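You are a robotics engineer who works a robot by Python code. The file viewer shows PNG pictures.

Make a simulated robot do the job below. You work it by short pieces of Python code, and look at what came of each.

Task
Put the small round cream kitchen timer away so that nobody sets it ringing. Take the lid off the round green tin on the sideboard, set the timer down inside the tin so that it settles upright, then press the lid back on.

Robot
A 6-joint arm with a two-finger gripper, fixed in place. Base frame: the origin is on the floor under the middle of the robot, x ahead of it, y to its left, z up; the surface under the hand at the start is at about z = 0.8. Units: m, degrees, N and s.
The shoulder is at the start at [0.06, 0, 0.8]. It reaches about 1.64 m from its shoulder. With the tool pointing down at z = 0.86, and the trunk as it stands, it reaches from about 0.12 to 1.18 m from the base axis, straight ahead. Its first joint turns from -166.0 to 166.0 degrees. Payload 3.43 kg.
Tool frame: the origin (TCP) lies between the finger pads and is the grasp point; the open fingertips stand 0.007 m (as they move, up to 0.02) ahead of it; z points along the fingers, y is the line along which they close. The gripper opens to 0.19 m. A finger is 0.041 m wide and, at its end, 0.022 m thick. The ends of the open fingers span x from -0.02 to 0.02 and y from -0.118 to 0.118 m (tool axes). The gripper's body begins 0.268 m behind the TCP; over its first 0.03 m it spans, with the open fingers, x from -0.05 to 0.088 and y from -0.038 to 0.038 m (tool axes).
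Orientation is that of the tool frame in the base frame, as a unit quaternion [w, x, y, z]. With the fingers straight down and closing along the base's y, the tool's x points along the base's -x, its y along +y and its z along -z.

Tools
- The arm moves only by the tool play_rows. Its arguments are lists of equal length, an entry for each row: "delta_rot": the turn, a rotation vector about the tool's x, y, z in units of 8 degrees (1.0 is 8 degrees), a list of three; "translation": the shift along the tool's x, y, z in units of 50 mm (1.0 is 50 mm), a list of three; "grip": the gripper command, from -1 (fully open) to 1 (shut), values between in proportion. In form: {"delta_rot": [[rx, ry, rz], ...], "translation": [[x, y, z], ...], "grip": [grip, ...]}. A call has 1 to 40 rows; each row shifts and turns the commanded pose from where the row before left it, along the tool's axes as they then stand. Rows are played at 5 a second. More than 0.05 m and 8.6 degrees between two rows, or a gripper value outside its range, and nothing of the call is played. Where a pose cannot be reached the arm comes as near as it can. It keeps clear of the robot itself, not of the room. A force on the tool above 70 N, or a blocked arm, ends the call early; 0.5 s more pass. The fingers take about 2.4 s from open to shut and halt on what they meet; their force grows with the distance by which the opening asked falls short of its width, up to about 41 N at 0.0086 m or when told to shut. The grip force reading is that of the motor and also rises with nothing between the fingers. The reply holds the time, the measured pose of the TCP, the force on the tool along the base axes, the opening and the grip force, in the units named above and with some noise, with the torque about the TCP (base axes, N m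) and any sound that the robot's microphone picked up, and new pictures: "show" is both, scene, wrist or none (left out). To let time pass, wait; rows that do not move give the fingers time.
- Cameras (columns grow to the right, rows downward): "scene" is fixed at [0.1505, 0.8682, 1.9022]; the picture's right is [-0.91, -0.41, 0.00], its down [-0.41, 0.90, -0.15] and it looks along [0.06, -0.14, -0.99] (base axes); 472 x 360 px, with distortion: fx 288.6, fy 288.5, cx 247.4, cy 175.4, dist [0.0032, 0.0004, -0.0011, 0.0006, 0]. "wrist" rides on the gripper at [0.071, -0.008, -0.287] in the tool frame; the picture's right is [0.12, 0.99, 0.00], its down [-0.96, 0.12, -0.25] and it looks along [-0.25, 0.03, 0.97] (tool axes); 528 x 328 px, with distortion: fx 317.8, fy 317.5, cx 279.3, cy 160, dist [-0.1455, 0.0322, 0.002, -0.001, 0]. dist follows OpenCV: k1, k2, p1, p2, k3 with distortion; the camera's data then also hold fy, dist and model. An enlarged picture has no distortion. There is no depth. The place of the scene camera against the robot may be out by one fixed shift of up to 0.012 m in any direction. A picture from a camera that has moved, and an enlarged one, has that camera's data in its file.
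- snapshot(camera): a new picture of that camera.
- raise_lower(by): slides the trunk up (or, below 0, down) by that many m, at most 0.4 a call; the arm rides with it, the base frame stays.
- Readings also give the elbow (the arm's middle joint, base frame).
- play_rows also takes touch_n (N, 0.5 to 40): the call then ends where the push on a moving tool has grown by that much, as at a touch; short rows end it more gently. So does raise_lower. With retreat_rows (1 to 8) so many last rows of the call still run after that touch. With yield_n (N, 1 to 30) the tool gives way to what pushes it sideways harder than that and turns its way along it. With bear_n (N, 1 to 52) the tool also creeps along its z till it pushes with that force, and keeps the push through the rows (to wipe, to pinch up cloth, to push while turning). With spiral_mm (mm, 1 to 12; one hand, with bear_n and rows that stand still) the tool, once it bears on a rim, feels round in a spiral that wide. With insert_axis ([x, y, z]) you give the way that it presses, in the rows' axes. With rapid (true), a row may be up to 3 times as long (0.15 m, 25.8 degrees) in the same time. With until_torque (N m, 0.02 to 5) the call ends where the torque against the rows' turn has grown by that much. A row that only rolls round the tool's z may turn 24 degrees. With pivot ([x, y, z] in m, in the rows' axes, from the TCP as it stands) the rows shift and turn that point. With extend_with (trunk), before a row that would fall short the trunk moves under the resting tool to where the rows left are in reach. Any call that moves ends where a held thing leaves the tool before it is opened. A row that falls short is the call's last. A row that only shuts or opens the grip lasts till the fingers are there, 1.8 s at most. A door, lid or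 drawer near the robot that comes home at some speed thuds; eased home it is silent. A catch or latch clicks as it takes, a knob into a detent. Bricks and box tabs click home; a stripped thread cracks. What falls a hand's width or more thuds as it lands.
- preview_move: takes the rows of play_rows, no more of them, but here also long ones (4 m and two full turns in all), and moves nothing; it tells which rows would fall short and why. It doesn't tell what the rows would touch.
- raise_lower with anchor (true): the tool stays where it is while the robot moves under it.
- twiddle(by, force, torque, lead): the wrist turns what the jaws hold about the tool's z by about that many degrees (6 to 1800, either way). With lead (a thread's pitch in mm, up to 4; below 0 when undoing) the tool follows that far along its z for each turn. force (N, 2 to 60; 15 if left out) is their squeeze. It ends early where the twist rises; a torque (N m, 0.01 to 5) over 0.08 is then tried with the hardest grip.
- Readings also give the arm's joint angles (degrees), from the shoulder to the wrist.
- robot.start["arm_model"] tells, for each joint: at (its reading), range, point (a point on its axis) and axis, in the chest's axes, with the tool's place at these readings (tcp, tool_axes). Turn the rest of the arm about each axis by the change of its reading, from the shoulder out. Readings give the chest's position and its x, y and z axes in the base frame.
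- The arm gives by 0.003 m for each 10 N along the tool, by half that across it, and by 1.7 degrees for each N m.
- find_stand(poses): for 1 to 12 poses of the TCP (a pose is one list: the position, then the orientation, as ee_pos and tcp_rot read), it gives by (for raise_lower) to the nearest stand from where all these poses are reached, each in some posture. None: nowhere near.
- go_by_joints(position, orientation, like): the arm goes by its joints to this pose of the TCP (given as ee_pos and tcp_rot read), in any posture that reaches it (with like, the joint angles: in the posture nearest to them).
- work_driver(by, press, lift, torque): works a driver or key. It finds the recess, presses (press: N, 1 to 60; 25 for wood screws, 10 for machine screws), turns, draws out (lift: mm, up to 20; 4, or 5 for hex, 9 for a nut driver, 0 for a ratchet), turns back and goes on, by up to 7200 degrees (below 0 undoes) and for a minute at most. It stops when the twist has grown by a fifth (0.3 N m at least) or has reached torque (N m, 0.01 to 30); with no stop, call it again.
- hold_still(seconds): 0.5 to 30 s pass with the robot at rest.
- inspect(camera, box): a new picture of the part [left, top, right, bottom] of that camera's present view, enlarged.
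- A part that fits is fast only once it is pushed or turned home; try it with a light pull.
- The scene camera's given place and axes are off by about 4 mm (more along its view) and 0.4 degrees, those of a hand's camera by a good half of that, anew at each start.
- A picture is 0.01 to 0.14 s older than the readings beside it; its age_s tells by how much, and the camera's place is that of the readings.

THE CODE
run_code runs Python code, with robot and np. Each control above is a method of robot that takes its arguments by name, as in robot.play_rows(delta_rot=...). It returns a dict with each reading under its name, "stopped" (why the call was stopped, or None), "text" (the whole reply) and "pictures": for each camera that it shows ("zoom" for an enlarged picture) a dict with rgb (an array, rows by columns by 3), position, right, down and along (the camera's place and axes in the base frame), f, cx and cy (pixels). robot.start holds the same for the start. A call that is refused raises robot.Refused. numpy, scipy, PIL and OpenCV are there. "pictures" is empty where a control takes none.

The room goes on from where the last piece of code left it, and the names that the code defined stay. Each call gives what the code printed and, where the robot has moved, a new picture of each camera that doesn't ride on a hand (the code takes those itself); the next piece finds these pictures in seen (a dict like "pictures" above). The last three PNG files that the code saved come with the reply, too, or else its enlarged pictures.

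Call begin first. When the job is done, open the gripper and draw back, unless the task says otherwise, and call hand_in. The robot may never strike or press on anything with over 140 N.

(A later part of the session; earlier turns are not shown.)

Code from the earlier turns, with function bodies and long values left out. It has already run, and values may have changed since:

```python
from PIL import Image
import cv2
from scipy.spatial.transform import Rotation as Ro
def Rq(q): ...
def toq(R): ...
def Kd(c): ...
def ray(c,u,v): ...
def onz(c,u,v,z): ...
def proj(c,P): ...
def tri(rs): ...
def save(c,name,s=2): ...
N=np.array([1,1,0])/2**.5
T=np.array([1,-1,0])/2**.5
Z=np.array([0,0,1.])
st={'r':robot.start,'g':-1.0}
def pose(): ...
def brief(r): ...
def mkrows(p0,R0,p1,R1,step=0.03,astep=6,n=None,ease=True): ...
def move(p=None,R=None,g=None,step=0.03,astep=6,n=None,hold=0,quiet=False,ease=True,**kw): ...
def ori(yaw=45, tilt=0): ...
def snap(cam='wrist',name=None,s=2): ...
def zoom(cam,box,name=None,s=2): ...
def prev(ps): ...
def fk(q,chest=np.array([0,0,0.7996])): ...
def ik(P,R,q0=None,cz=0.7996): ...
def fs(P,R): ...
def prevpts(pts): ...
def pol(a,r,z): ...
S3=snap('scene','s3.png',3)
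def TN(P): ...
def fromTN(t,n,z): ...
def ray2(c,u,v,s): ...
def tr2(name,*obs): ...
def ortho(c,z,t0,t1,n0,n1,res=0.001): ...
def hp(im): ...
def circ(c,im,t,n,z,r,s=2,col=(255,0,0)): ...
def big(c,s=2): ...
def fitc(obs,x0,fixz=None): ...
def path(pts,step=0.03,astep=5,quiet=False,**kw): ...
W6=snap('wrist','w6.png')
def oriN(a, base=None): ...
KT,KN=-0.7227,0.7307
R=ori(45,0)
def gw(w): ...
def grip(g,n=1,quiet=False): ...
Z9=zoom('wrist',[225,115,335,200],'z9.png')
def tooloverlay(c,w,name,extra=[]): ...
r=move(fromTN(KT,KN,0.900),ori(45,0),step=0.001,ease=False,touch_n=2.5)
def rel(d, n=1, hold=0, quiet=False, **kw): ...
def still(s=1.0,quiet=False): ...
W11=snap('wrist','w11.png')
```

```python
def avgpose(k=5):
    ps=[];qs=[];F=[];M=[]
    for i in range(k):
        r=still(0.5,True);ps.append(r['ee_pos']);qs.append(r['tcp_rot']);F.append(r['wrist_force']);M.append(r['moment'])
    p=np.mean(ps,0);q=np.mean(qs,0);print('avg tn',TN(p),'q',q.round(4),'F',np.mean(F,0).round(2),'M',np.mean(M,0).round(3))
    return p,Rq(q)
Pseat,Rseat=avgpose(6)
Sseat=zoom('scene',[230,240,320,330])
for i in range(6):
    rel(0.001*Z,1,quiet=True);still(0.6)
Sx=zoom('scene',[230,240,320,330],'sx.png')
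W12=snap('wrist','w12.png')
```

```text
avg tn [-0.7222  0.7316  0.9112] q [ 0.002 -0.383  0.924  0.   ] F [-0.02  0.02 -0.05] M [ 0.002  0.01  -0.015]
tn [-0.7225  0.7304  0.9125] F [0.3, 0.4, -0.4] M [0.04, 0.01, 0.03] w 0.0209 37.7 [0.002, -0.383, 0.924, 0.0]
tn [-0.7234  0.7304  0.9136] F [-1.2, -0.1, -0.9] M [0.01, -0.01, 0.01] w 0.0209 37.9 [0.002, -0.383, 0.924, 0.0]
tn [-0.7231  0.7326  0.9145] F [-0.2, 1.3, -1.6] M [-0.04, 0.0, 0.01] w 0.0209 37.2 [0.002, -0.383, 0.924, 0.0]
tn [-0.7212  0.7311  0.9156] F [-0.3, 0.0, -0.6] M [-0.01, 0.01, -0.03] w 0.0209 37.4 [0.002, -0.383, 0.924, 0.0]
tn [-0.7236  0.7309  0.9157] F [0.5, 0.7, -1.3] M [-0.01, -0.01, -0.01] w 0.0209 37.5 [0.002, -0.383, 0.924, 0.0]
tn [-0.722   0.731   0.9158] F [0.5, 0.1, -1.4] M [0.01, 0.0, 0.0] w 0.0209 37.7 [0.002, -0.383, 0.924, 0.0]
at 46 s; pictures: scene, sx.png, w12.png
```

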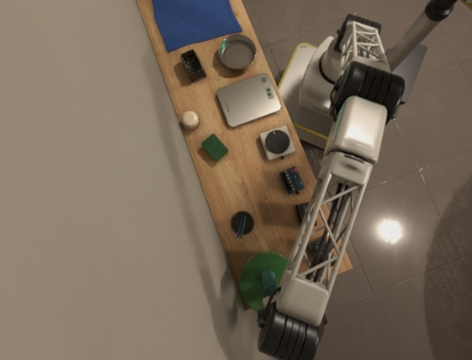

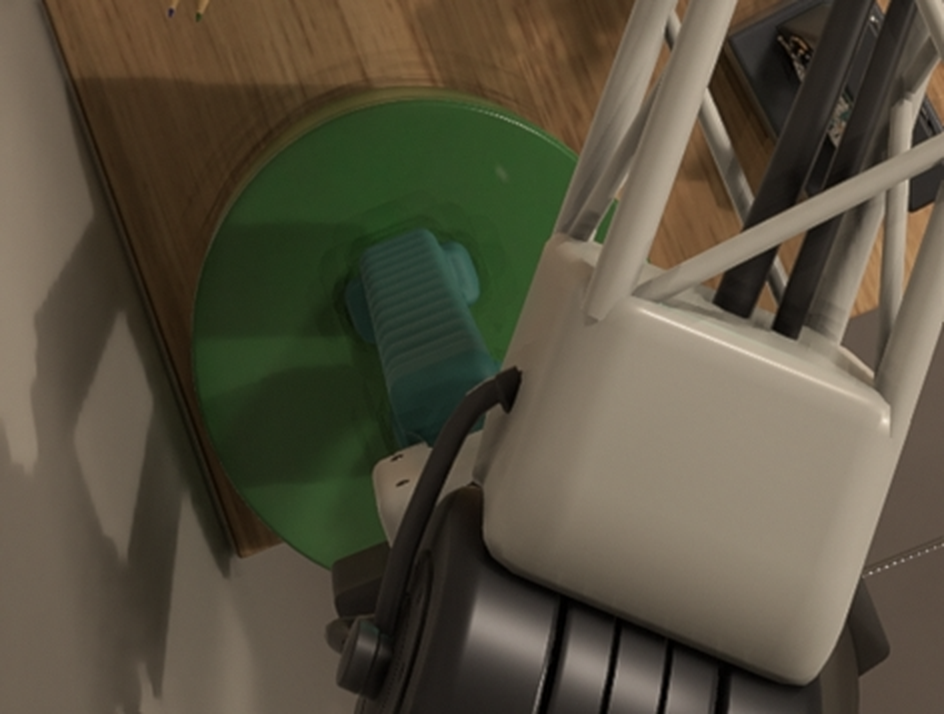

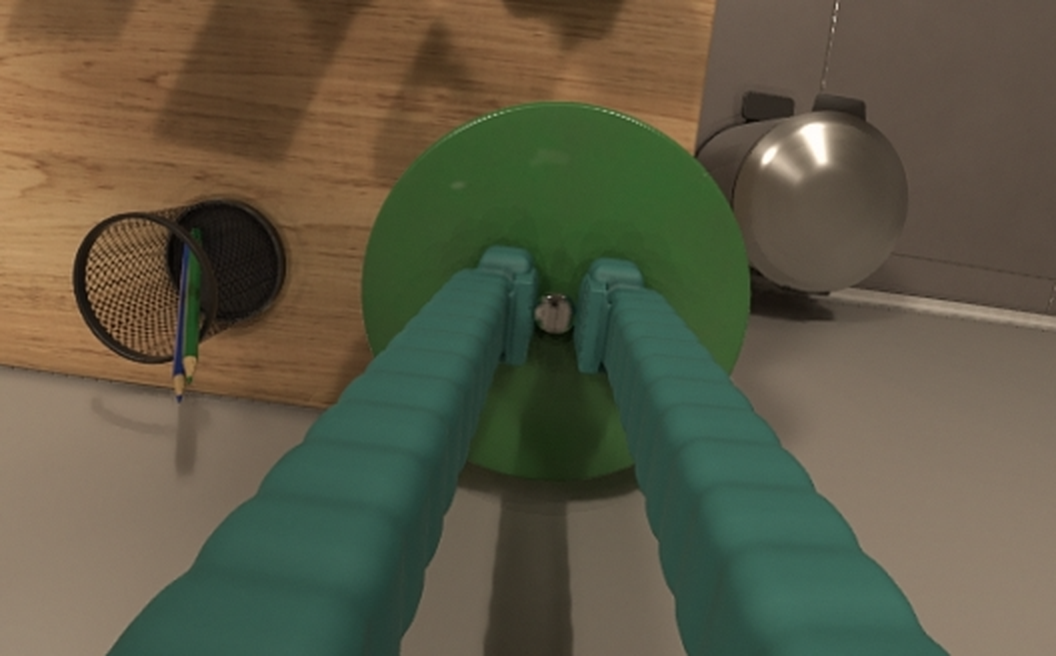

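```python
for i in range(5):
    rel(0.004*Z,2,quiet=True);still(1.0)
avgpose(4)
Sy=zoom('scene',[230,240,320,330],'sy.png')
save(Sseat,'sseat.png')
W13=snap('wrist','w13.png')
```

```text
tn [-0.7216  0.7301  0.9188] F [0.2, 1.0, -1.0] M [-0.03, 0.0, -0.01] w 0.0209 37.3 [0.002, -0.383, 0.924, 0.0]
tn [-0.7212  0.7308  0.9254] F [-0.3, 0.1, -1.1] M [0.01, -0.02, -0.02] w 0.0209 37.1 [0.002, -0.383, 0.924, 0.0]
tn [-0.7233  0.7319  0.9288] F [0.5, 0.8, -0.7] M [0.0, 0.01, -0.02] w 0.0209 37.4 [0.002, -0.383, 0.924, 0.0]
tn [-0.7232  0.7304  0.9337] F [-0.4, 0.3, -2.1] M [-0.02, -0.06, 0.0] w 0.0209 38.0 [0.002, -0.383, 0.924, 0.0]
tn [-0.7229  0.7298  0.9372] F [0.0, 0.4, -1.3] M [-0.04, 0.01, -0.01] w 0.0209 37.1 [0.002, -0.383, 0.924, 0.0]
avg tn [-0.7229  0.7297  0.9372] q [ 0.002 -0.383  0.924  0.   ] F [ 0.3   0.02 -1.2 ] M [-0.008  0.015 -0.008]
at 57 s; pictures: scene, sy.png, sseat.png, w13.png
```

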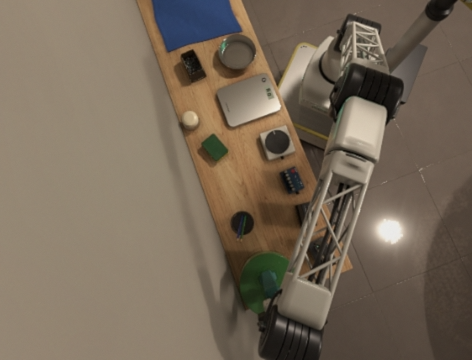

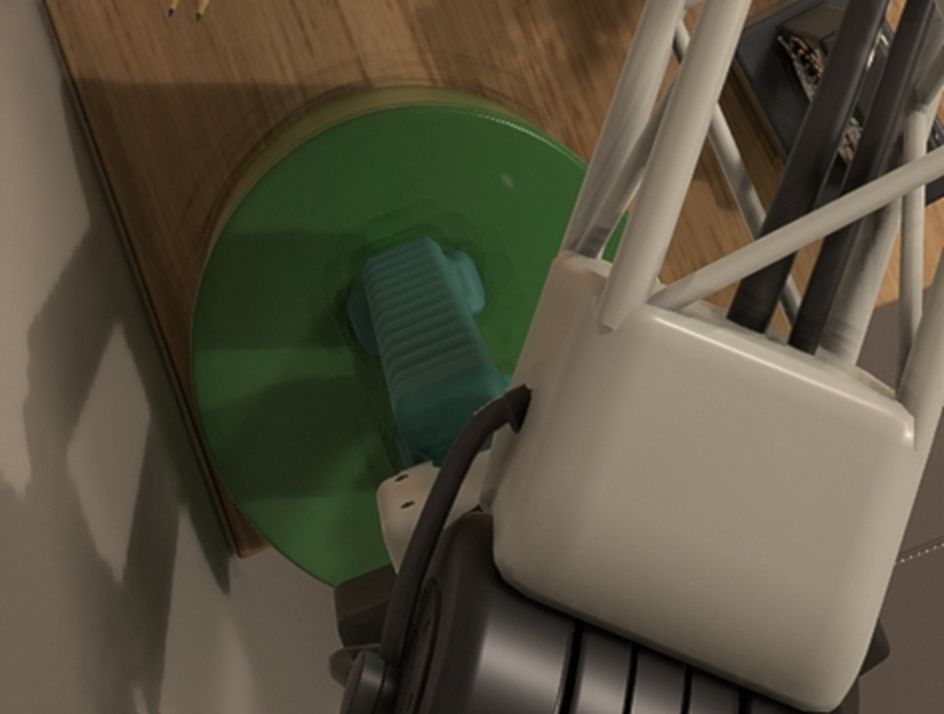

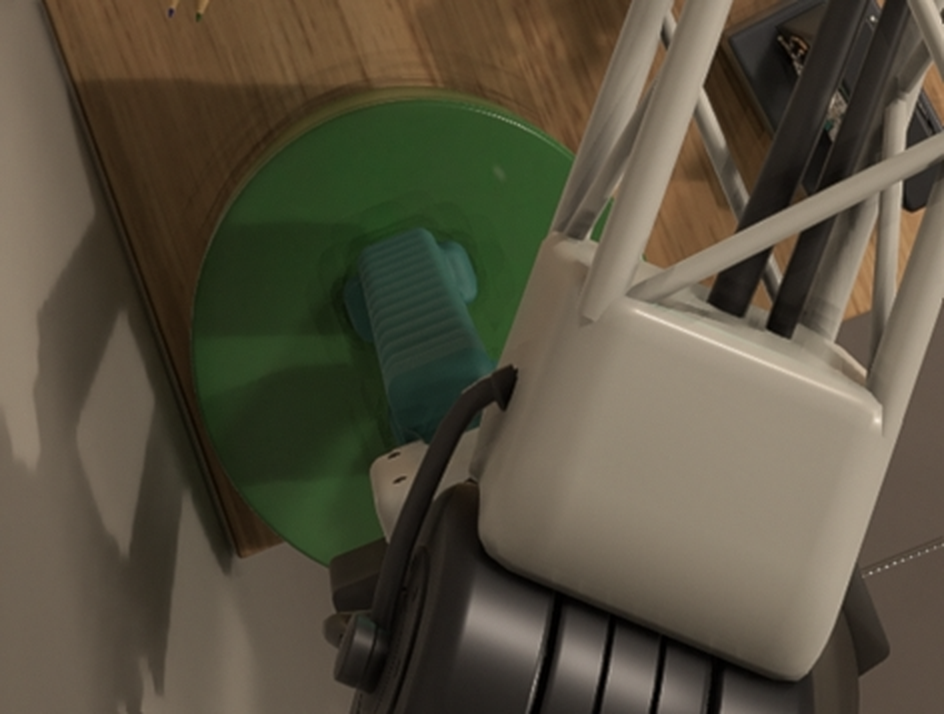

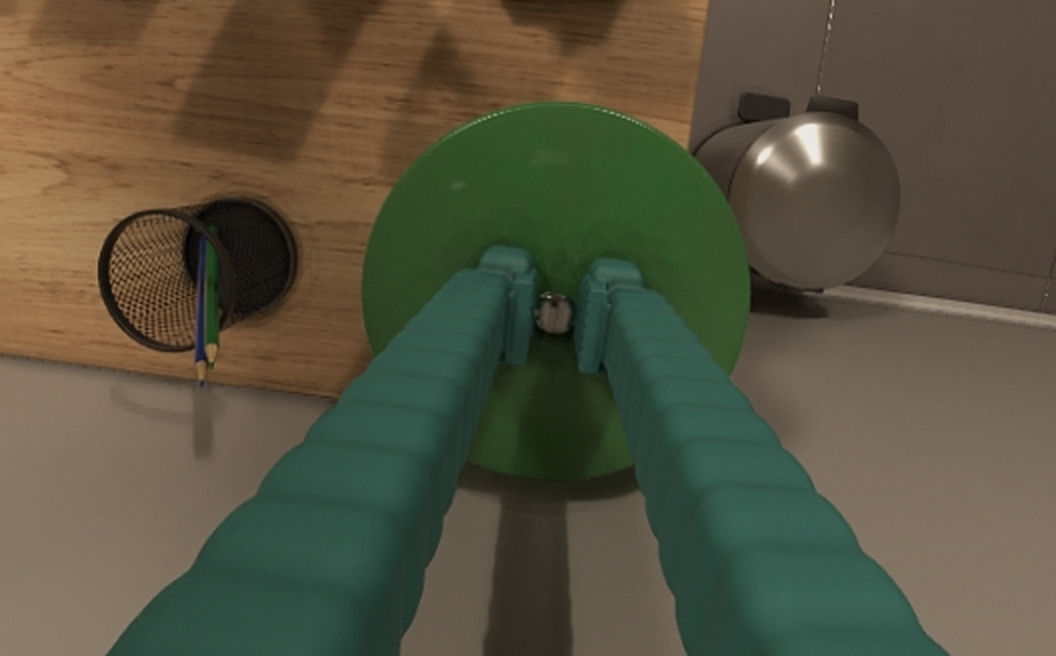

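```python
R=ori(45,0)
out=[(fromTN(-0.72,0.725,0.975),R),(fromTN(-0.69,0.705,1.02),R),(fromTN(-0.62,0.70,1.05),R),(fromTN(-0.51,0.717,1.05),R),(fromTN(-0.44,0.715,1.05),R),(fromTN(-0.362,0.675,1.04),R)]
def dense(pts,step=0.02):
    p0,R0=pose();o=[]
    for p,R in pts:
        n=max(1,int(np.ceil(np.linalg.norm(p-p0)/step)))
        for i in range(1,n+1): o.append((p0+(p-p0)*i/n,R0*Ro.from_rotvec((R0.inv()*R).as_rotvec()*i/n)))
        p0,R0=p,R
    return o
t=prevpts(dense(out))['text'];print(t)
if 'every row' in t:
    r=path(out[:2],step=0.012)
    W14=snap('wrist','w14.png')
    r=path(out[2:],step=0.018)
    W15=snap('wrist','w15.png')
```

```text
every row is in reach
{'time': 59.4, 'ee_pos': [0.0122, 0.9862, 1.0202], 'tcp_rot': [-0.002, -0.383, 0.924, 0.0], 'wrist_force': [0.1, 0.3, -1.1], 'moment': [-0.01, 0.0, -0.02], 'width': 0.0209, 'gripper_force': 37.5, 'stopped': None}
{'time': 64.3, 'ee_pos': [0.2209, 0.7341, 1.0409], 'tcp_rot': [0.001, -0.384, 0.923, -0.002], 'wrist_force': [0.1, -0.2, -0.6], 'moment': [-0.03, -0.01, -0.01], 'width': 0.0209, 'gripper_force': 37.7, 'stopped': None}
at 64 s; pictures: scene, w14.png, w15.png
```

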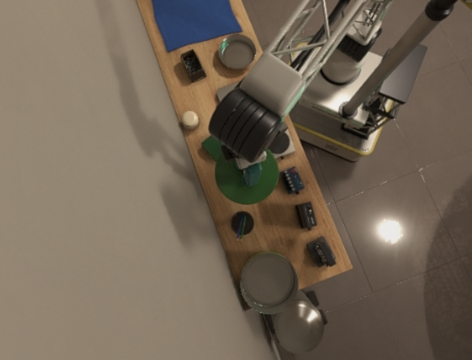

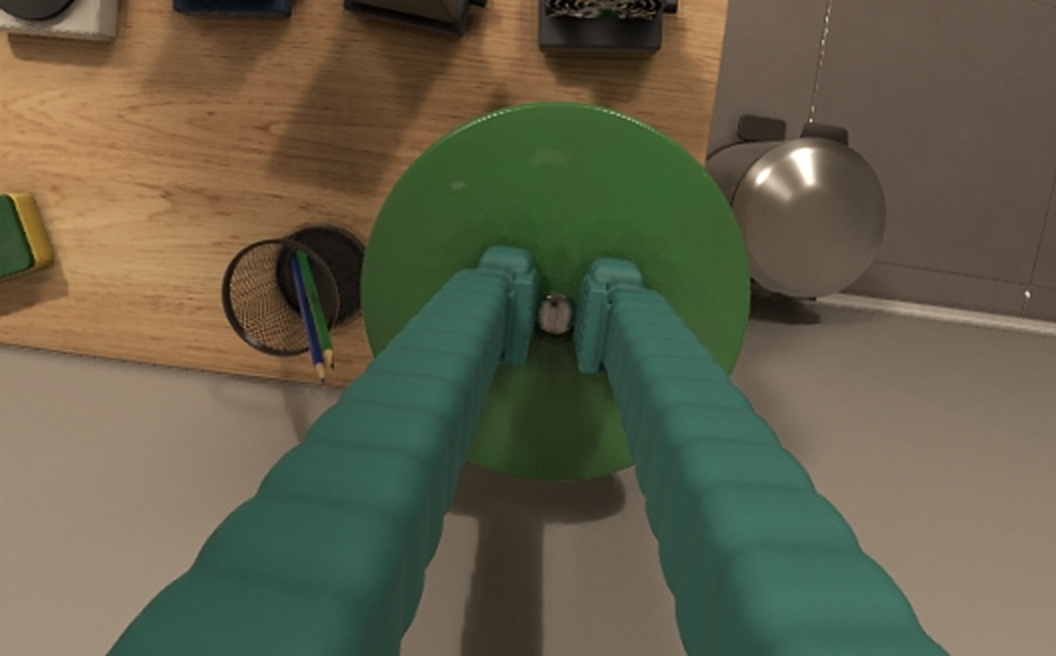

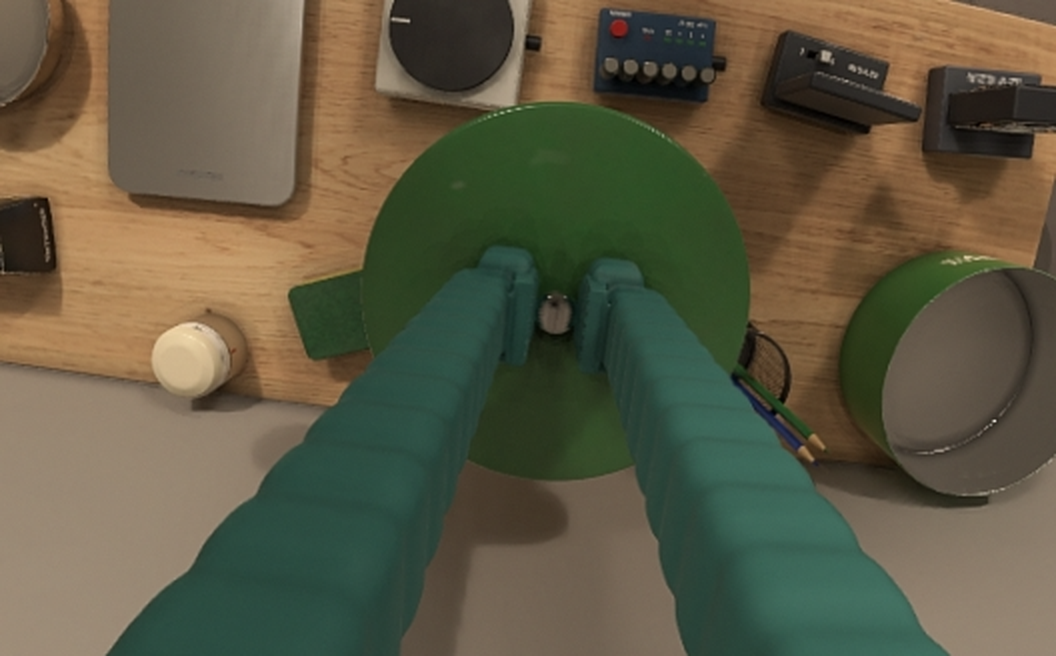

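```python
x=fitc([(W6,[(490,278),(544,222),(598,278),(545,333)]),(W11,[(67,285),(135,213),(208,290),(145,363)]),(W13,[(100,275),(165,210),(234,285),(175,350)])],[-.5,.75,.9,.04])
obst={'white':onz(W15,521/2,110/2,0.82),'white2':onz(W6,349/2,35/2,0.80),'blue':onz(W6,420/2,15/2,0.80),'blueR':onz(W6,527/2,20/2,0.80),'sp1':onz(W6,252/2,183/2,0.80),'sp2':onz(W6,268/2,245/2,0.80)}
for k,v in obst.items(): print(k,TN(v))
for c in [(-0.362,0.675),(-0.358,0.678),(-0.355,0.68),(-0.36,0.67)]:
    P=fromTN(*c,0)
    print(c,{k:round(float(np.linalg.norm((v-P)[:2]))-0.0985,3) for k,v in obst.items()},'cup',round(np.hypot(c[0]-x[0],c[1]-x[1])-x[3]-0.0985,3))
im=big(W6);circ(W6,im,-0.36,0.675,0.80,0.0985);circ(W6,im,-0.36,0.675,0.89,0.0985,col=(0,255,255));Image.fromarray(im).save('a.png')
```

```text
[-0.5022  0.746   0.8957  0.0407] 0.0039
white [-0.32    0.5704  0.82  ]
white2 [-0.3139  0.5707  0.8   ]
blue [-0.3733  0.5493  0.8   ]
blueR [-0.4629  0.5445  0.8   ]
sp1 [-0.2332  0.7042  0.8   ]
sp2 [-0.2497  0.7587  0.8   ]
(-0.362, 0.675) {'white': 0.014, 'white2': 0.016, 'blue': 0.028, 'blueR': 0.066, 'sp1': 0.034, 'sp2': 0.042} cup 0.018
(-0.358, 0.678) {'white': 0.016, 'white2': 0.017, 'blue': 0.031, 'blueR': 0.071, 'sp1': 0.029, 'sp2': 0.037} cup 0.02
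(-0.355, 0.68) {'white': 0.017, 'white2': 0.018, 'blue': 0.033, 'blueR': 0.075, 'sp1': 0.026, 'sp2': 0.033} cup 0.022
(-0.36, 0.67) {'white': 0.009, 'white2': 0.011, 'blue': 0.023, 'blueR': 0.064, 'sp1': 0.033, 'sp2': 0.043} cup 0.022
at 64 s; pictures: a.png
```

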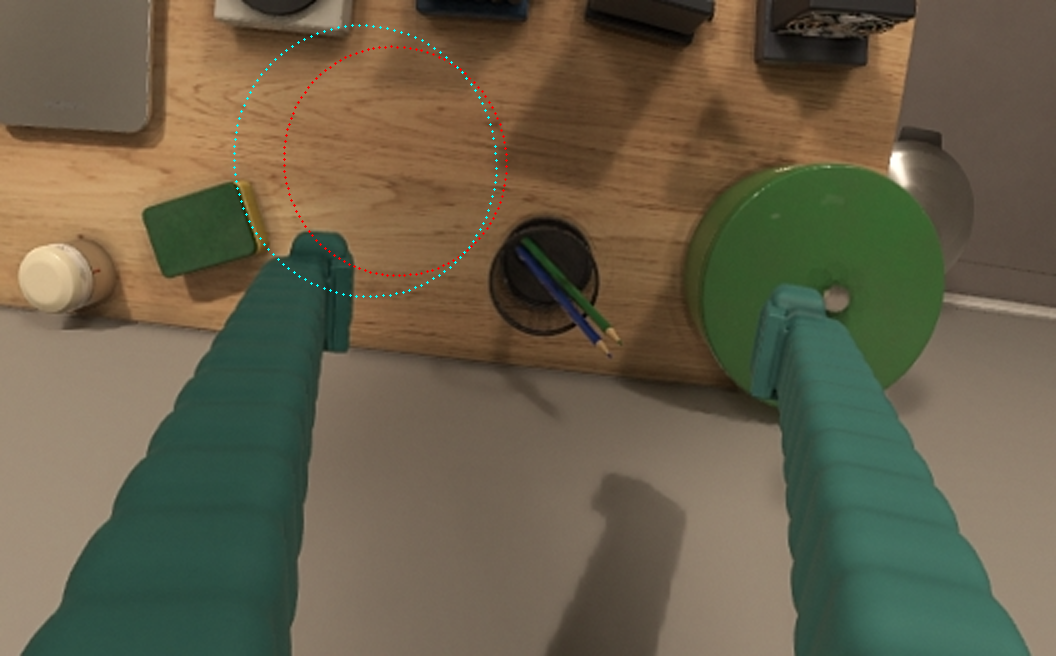

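```python
LT,LN=-0.355,0.682
r=move(fromTN(LT,LN,0.96),Rseat,step=0.015)
r=move(fromTN(LT,LN,0.865),Rseat,step=0.005,ease=False,touch_n=4)
print(TN(pose()[0]))
W16=snap('wrist','w16.png')
if not r['stopped']:
    r=rel(-0.045*Z,36,touch_n=2.5)
    still(1.0)
W17=snap('wrist','w17.png')
```

```text
{'time': 66.1, 'ee_pos': [0.233, 0.7354, 0.9593], 'tcp_rot': [0.0, -0.384, 0.923, 0.001], 'wrist_force': [0.4, 0.9, -1.0], 'moment': [-0.03, 0.06, -0.01], 'width': 0.0209, 'gripper_force': 37.3, 'stopped': None}
{'time': 70.6, 'ee_pos': [0.2303, 0.7325, 0.8646], 'tcp_rot': [0.006, -0.384, 0.923, 0.001], 'wrist_force': [0.7, 0.2, -1.3], 'moment': [0.03, -0.03, -0.03], 'width': 0.0209, 'gripper_force': 37.4, 'stopped': None}
[-0.3551  0.6808  0.8646]
tn [-0.3545  0.6803  0.8396] F [-0.3, 0.6, -1.9] M [0.02, 0.02, 0.02] w 0.0209 37.5 stopped in row 23: the force on the tool changed by as much as was asked; the commanded pose now lies on the row's line, as far along as the tool got
tn [-0.3545  0.6803  0.8397] F [-0.5, 0.6, -1.6] M [0.0, -0.01, -0.02] w 0.0209 37.2 [0.006, -0.384, 0.923, 0.001]
at 77 s; pictures: scene, w16.png, w17.png
```

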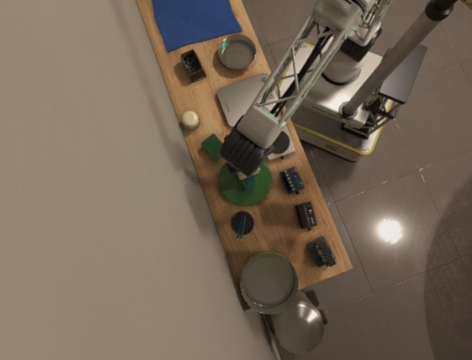

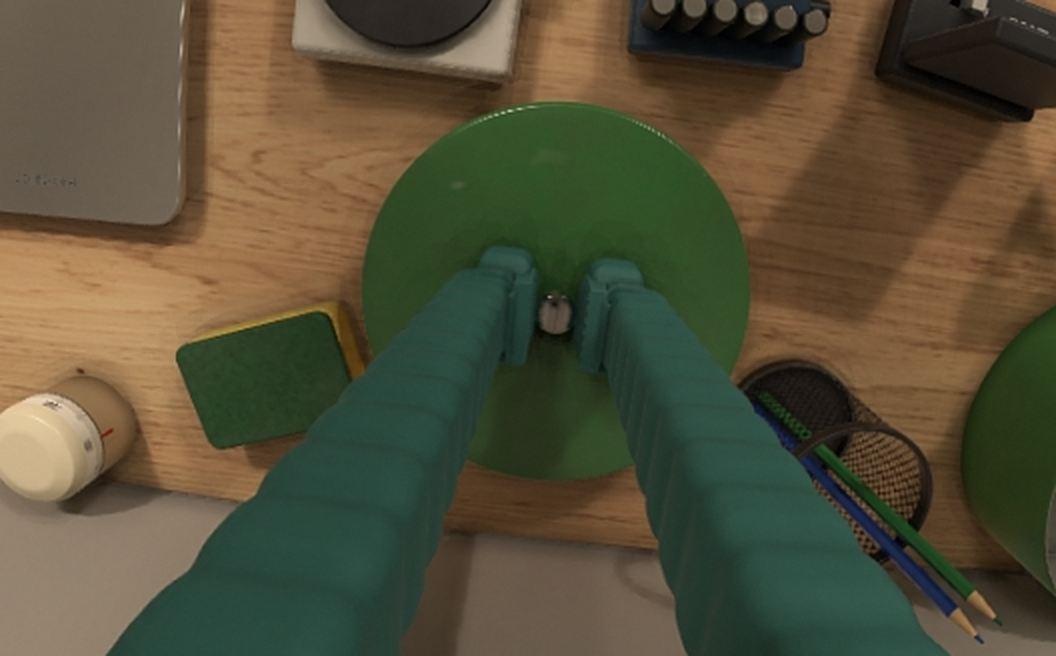

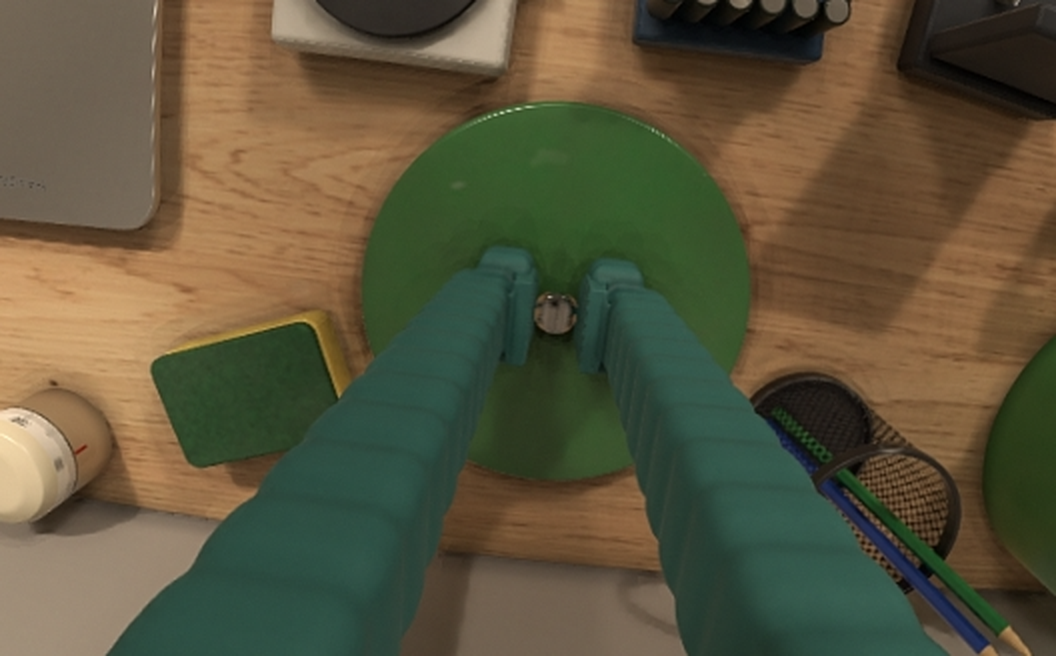

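```python
for i in range(5):
    rel(-0.0007*Z,1,quiet=True);r=still(1.0)
    if r['wrist_force'][2]>-0.2: break
Plid,Rlid=avgpose(4)
grip(gw(0.019),2);grip(gw(0.045),3)
Z18=zoom('wrist',[225,115,335,200],'z18.png')
rel(0.03*Z,4)
r=move(fromTN(LT+0.02,LN,0.98),ori(45,0))
W18=snap('wrist','w18.png')
```

```text
tn [-0.3546  0.6804  0.8394] F [-0.6, 0.3, 0.1] M [0.02, 0.01, -0.02] w 0.0209 36.9 [0.006, -0.384, 0.923, 0.001]
avg tn [-0.3546  0.6804  0.8394] q [ 0.006 -0.384  0.923  0.001] F [-0.02 -0.22  0.18] M [-0.005  0.02  -0.007]
{'time': 81.2, 'ee_pos': [0.2295, 0.733, 0.8397], 'tcp_rot': [0.006, -0.382, 0.924, 0.001], 'wrist_force': [0.0, -0.1, 0.6], 'moment': [0.02, 0.0, -0.06], 'width': 0.0211, 'gripper_force': 7.1, 'stopped': None}
{'time': 82.5, 'ee_pos': [0.2295, 0.7333, 0.8394], 'tcp_rot': [0.006, -0.382, 0.924, 0.001], 'wrist_force': [-0.4, -0.6, -0.5], 'moment': [-0.02, -0.01, 0.0], 'width': 0.0445, 'gripper_force': 0.0, 'stopped': None}
tn [-0.3545  0.6804  0.8693] F [1.3, -0.1, 0.2] M [0.01, -0.01, 0.01] w 0.0445 0.1 
{'time': 85.4, 'ee_pos': [0.2459, 0.7198, 0.979], 'tcp_rot': [-0.003, -0.38, 0.925, 0.0], 'wrist_force': [-0.3, 0.3, -0.3], 'moment': [-0.02, -0.01, -0.04], 'width': 0.0445, 'gripper_force': 0.1, 'stopped': None}
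at 85 s; pictures: scene, z18.png, w18.png
```

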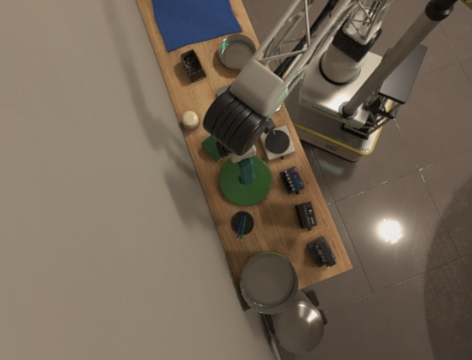

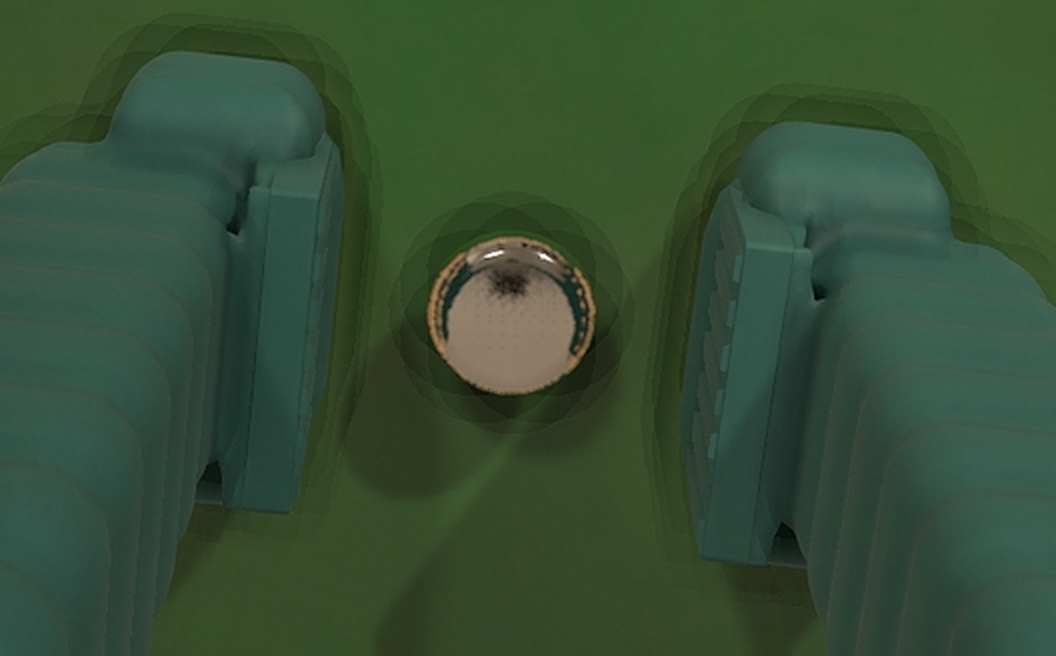

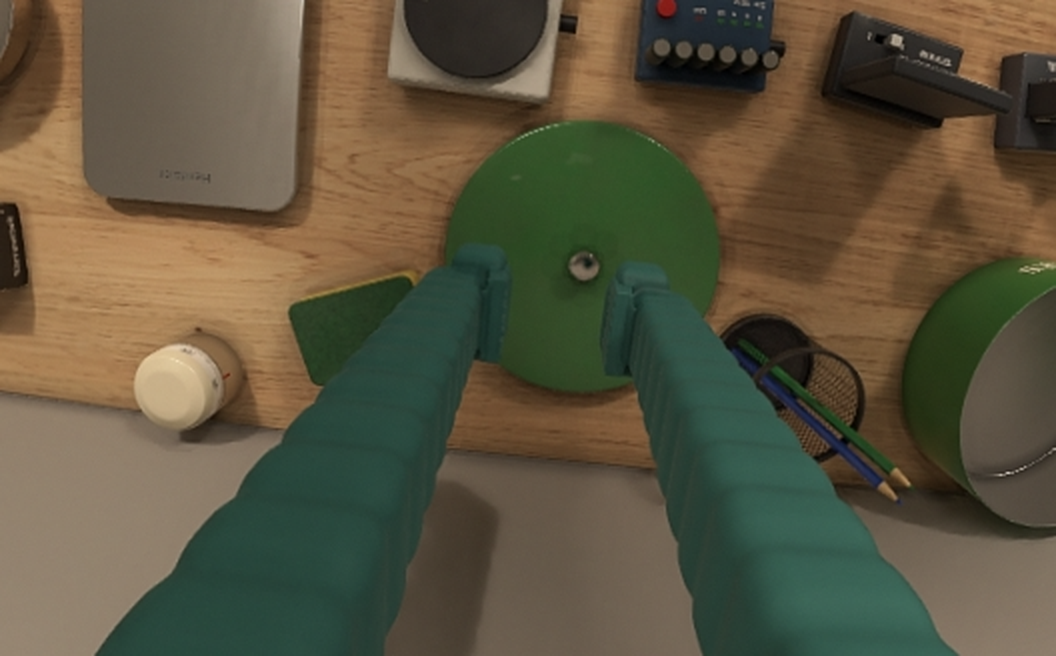

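```python
for z in [1.44,1.48,1.52]: print(z,TN(onz(S3,517/3,37/3,z)),TN(onz(S3,545/3,112/3,z)))
TT,TNn=-0.0645,0.797
Rt=ori(45,12)
Pg=fromTN(TT,TNn,0.830)
az=Rt.apply([0,0,1])
st['g']=gw(0.09)
r=path([(fromTN(-0.2,0.70,0.98),ori(45,8)),(Pg-az*0.13,Rt)])
r=move(Pg-az*0.085,Rt,step=0.012)
W19=snap('wrist','w19.png')
Z19=zoom('wrist',[205,105,355,200])
tooloverlay(Z19,0.09,'a.png',[(TT,TNn,0.838,0.0312)])
```

```text
1.44 [-0.1202  0.7171  1.44  ] [-0.1717  0.717   1.44  ]
1.48 [-0.1537  0.7174  1.48  ] [-0.2008  0.7173  1.48  ]
1.52 [-0.1873  0.7177  1.52  ] [-0.2299  0.7176  1.52  ]
{'time': 88.3, 'ee_pos': [0.5001, 0.5924, 0.958], 'tcp_rot': [0.097, -0.382, 0.918, 0.042], 'wrist_force': [1.0, -0.4, -0.1], 'moment': [-0.03, -0.04, -0.04], 'width': 0.09, 'gripper_force': 0.1, 'stopped': None}
{'time': 89.8, 'ee_pos': [0.5052, 0.5959, 0.9129], 'tcp_rot': [0.097, -0.382, 0.918, 0.037], 'wrist_force': [0.4, -0.1, -0.5], 'moment': [-0.01, -0.01, 0.03], 'width': 0.09, 'gripper_force': 0.0, 'stopped': None}
at 90 s; pictures: scene, w19.png, a.png
```

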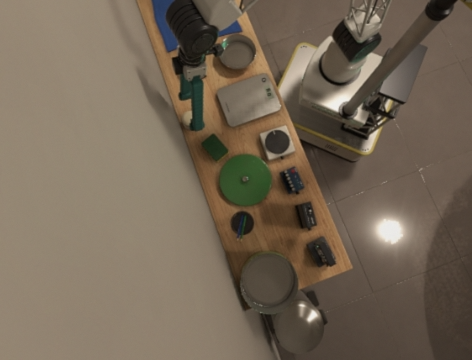

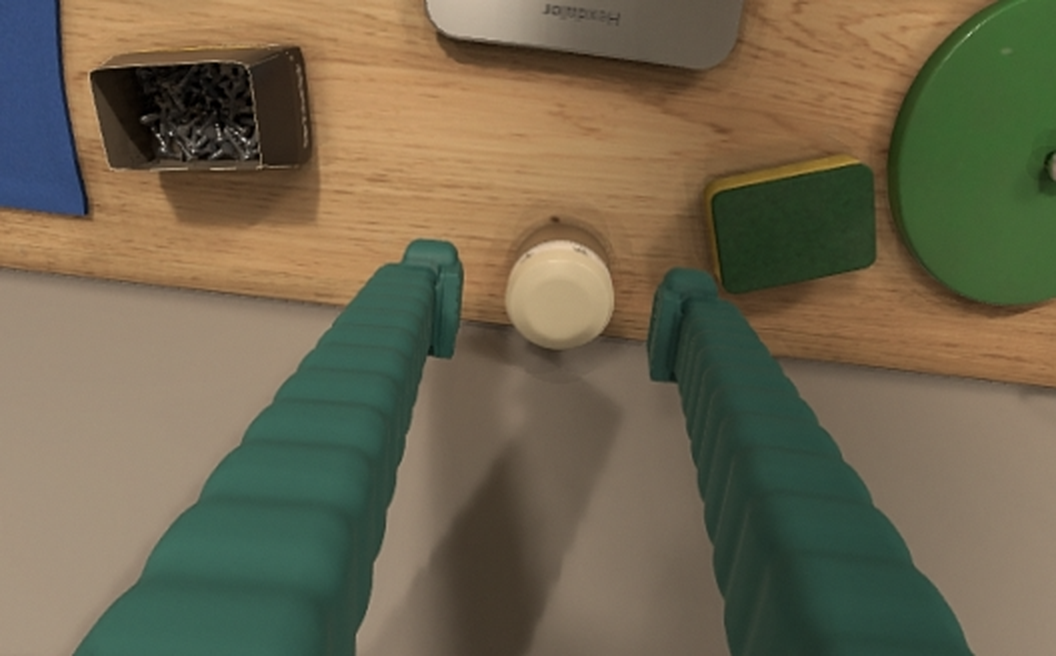

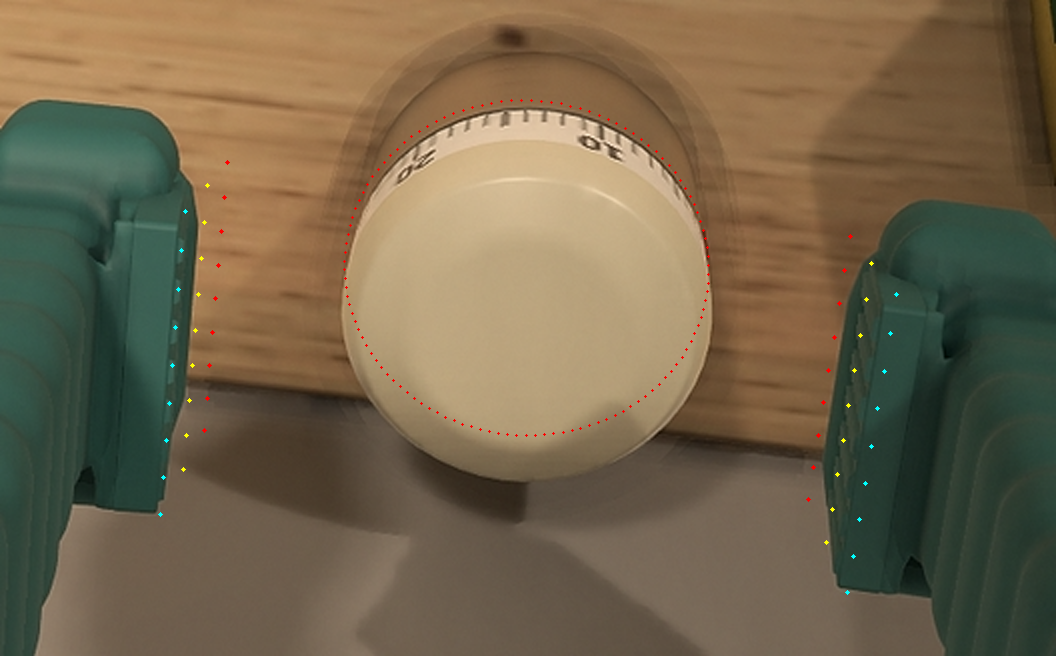

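```python
Pg=fromTN(-0.065,0.7975,0.830)
r=move(Pg,Rt,step=0.004,ease=False,touch_n=4)
still(0.6)
W20=snap('wrist','w20.png')
Z20=zoom('wrist',[205,105,355,200])
tooloverlay(Z20,0.09,'a.png',[(-0.065,0.7975,0.838,0.0312)])
```

```text
{'time': 94.6, 'ee_pos': [0.5192, 0.6111, 0.8305], 'tcp_rot': [0.097, -0.382, 0.918, 0.037], 'wrist_force': [0.0, -0.8, 0.1], 'moment': [-0.02, 0.0, 0.0], 'width': 0.09, 'gripper_force': 0.0, 'stopped': None}
tn [-0.0651  0.7992  0.8309] F [-0.8, 0.4, 0.5] M [-0.05, 0.01, 0.01] w 0.09 0.0 [0.097, -0.382, 0.918, 0.037]
at 95 s; pictures: scene, w20.png, a.png
```

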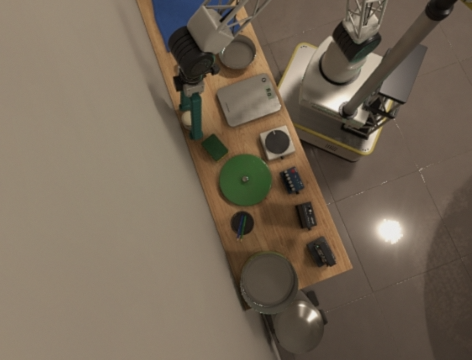

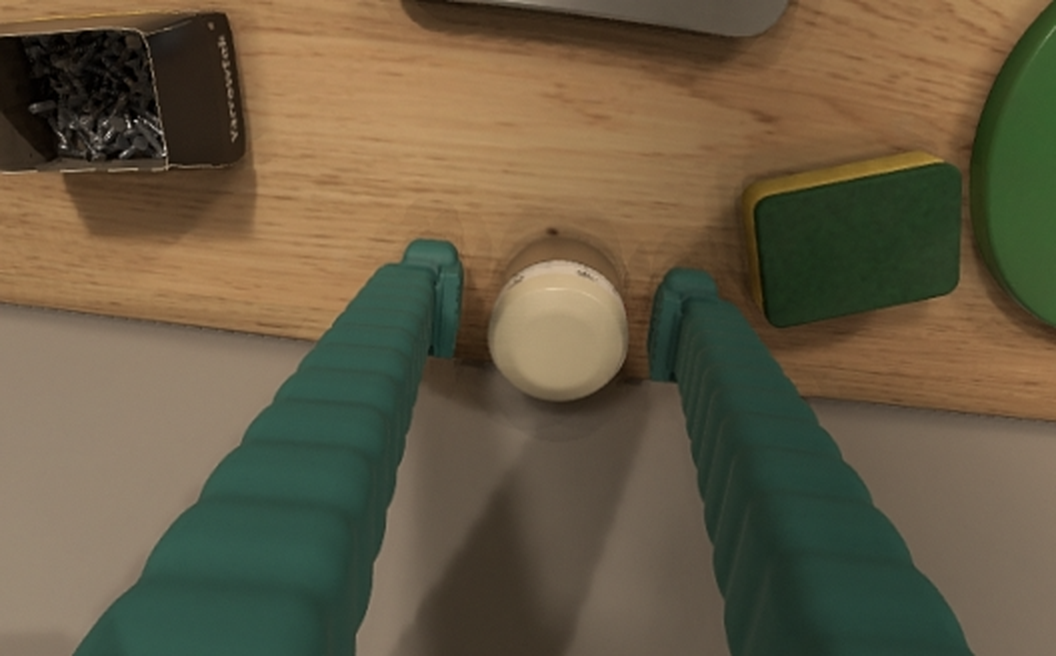

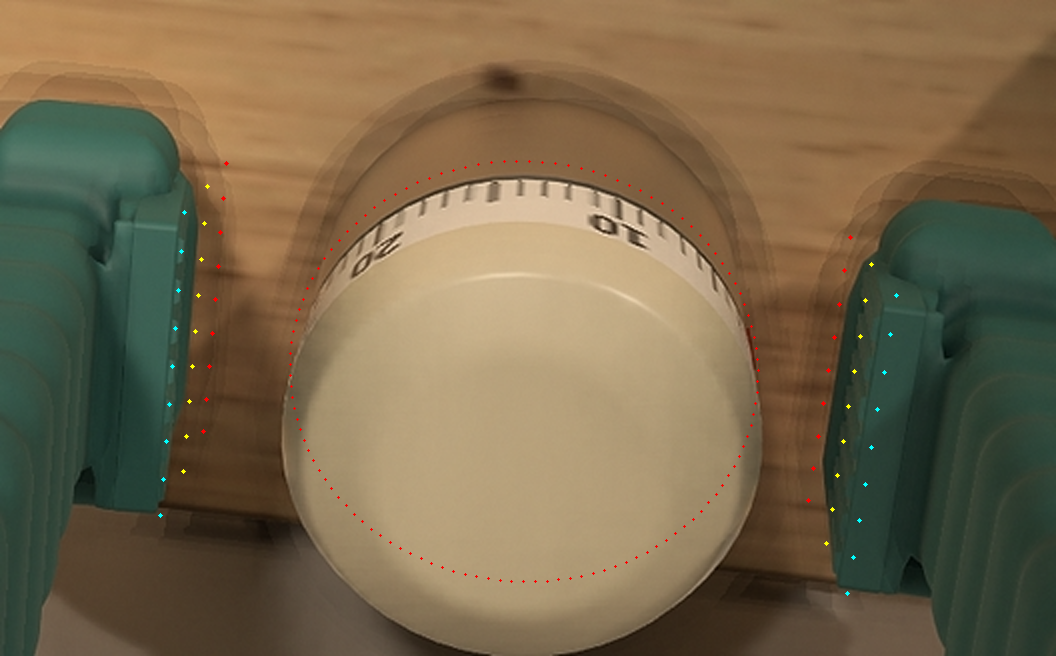

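```python
rel(-0.001*T,1,hold=1)
grip(gw(0.072),2);grip(gw(0.065),2);grip(gw(0.060),2);r=still(0.6)
w=r['width']
grip(gw(min(w-0.005,0.056)),3)
Ptim,Rtim=avgpose(4)
Z21=zoom('wrist',[205,105,355,215],'z21.png')
```

```text
tn [-0.0653  0.7981  0.8304] F [0.7, -0.4, 0.5] M [-0.03, -0.02, -0.01] w 0.09 0.0 
{'time': 96.7, 'ee_pos': [0.5182, 0.6108, 0.8301], 'tcp_rot': [0.097, -0.382, 0.918, 0.037], 'wrist_force': [0.5, -0.4, -0.3], 'moment': [-0.02, -0.01, -0.02], 'width': 0.0717, 'gripper_force': 0.1, 'stopped': None}
{'time': 97.5, 'ee_pos': [0.5177, 0.6118, 0.8297], 'tcp_rot': [0.097, -0.382, 0.918, 0.037], 'wrist_force': [0.2, 1.1, 0.4], 'moment': [-0.01, -0.02, 0.0], 'width': 0.0643, 'gripper_force': 0.1, 'stopped': None}
{'time': 98.5, 'ee_pos': [0.5181, 0.6121, 0.8295], 'tcp_rot': [0.098, -0.382, 0.918, 0.042], 'wrist_force': [0.0, -0.1, -0.2], 'moment': [0.0, 0.02, 0.01], 'width': 0.0625, 'gripper_force': 8.4, 'stopped': None}
tn [-0.0665  0.7991  0.8296] F [0.0, -0.2, 0.6] M [0.01, 0.0, 0.01] w 0.0625 8.6 [0.098, -0.382, 0.918, 0.042]
{'time': 100.3, 'ee_pos': [0.5172, 0.612, 0.8298], 'tcp_rot': [0.097, -0.382, 0.918, 0.042], 'wrist_force': [0.4, -0.1, 0.2], 'moment': [0.0, 0.01, -0.02], 'width': 0.0625, 'gripper_force': 22.5, 'stopped': None}
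avg tn [-0.067   0.7985  0.8298] q [ 0.097 -0.382  0.918  0.042] F [0.08 0.3  0.13] M [ 0.017 -0.012  0.   ]
at 102 s; pictures: scene, z21.png
```

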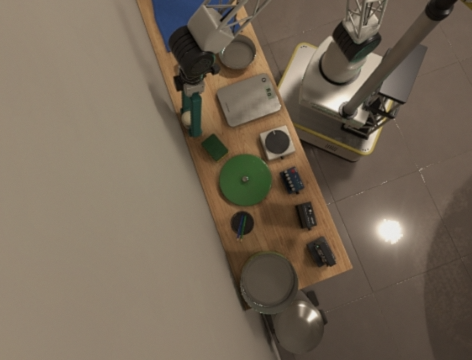

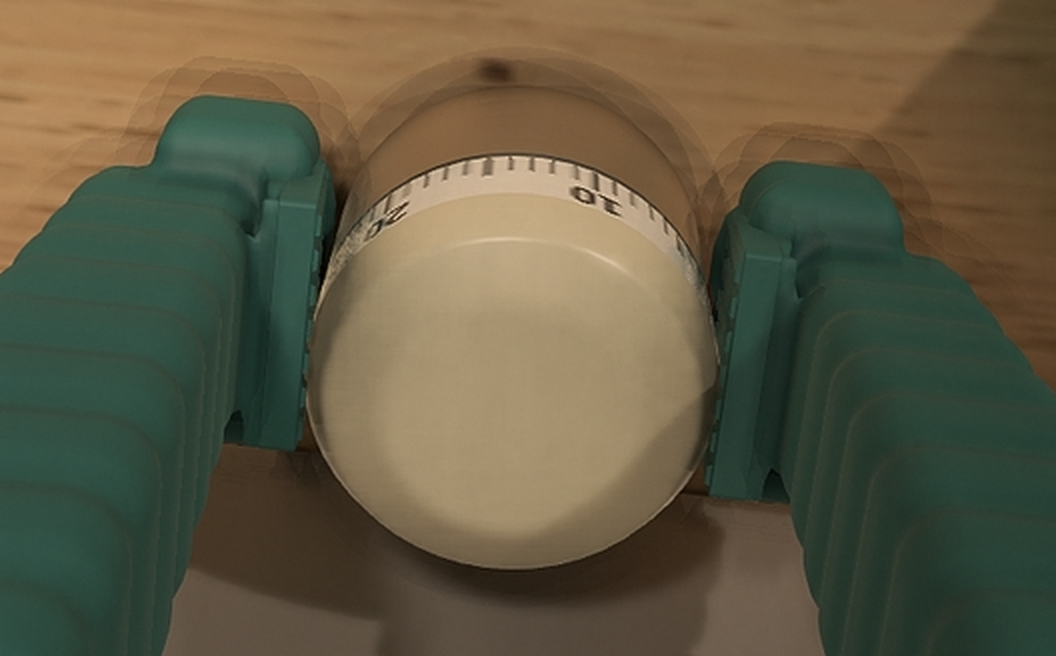

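```python
rel(0.02*Z-0.004*N,5);still(1.0)
R=ori(45,0)
out=[(fromTN(-0.067,0.765,0.95),Rtim),(fromTN(-0.2,0.72,1.03),ori(45,5)),(fromTN(-0.36,0.715,1.05),R),(fromTN(-0.51,0.725,1.05),R),(fromTN(-0.62,0.72,1.04),R),(fromTN(-0.715,0.722,0.99),Rtim)]
t=prevpts(dense(out,0.03))['text'];print(t)
if 'every row' in t:
    r=path(out[:3],step=0.02)
    Z22=zoom('wrist',[205,105,355,215],'z22.png')
    r=path(out[3:],step=0.02,astep=3)
    W22=snap('wrist','w22.png')
```

```text
tn [-0.0673  0.7949  0.8503] F [-0.1, 0.2, 0.4] M [-0.04, 0.01, 0.03] w 0.0613 8.0 
tn [-0.0672  0.7949  0.8503] F [0.4, 0.2, 0.8] M [0.01, -0.01, -0.01] w 0.0613 19.0 [0.097, -0.381, 0.918, 0.039]
every row is in reach
{'time': 110.2, 'ee_pos': [0.2515, 0.7583, 1.0497], 'tcp_rot': [-0.003, -0.381, 0.925, 0.001], 'wrist_force': [0.4, -0.2, -1.7], 'moment': [-0.01, 0.01, 0.02], 'width': 0.0613, 'gripper_force': 19.5, 'stopped': None}
{'time': 114.7, 'ee_pos': [0.0048, 1.0177, 0.9896], 'tcp_rot': [0.099, -0.382, 0.918, 0.044], 'wrist_force': [0.0, -1.0, -1.3], 'moment': [-0.01, -0.05, 0.04], 'width': 0.0613, 'gripper_force': 18.7, 'stopped': None}
at 115 s; pictures: scene, z22.png, w22.png
```

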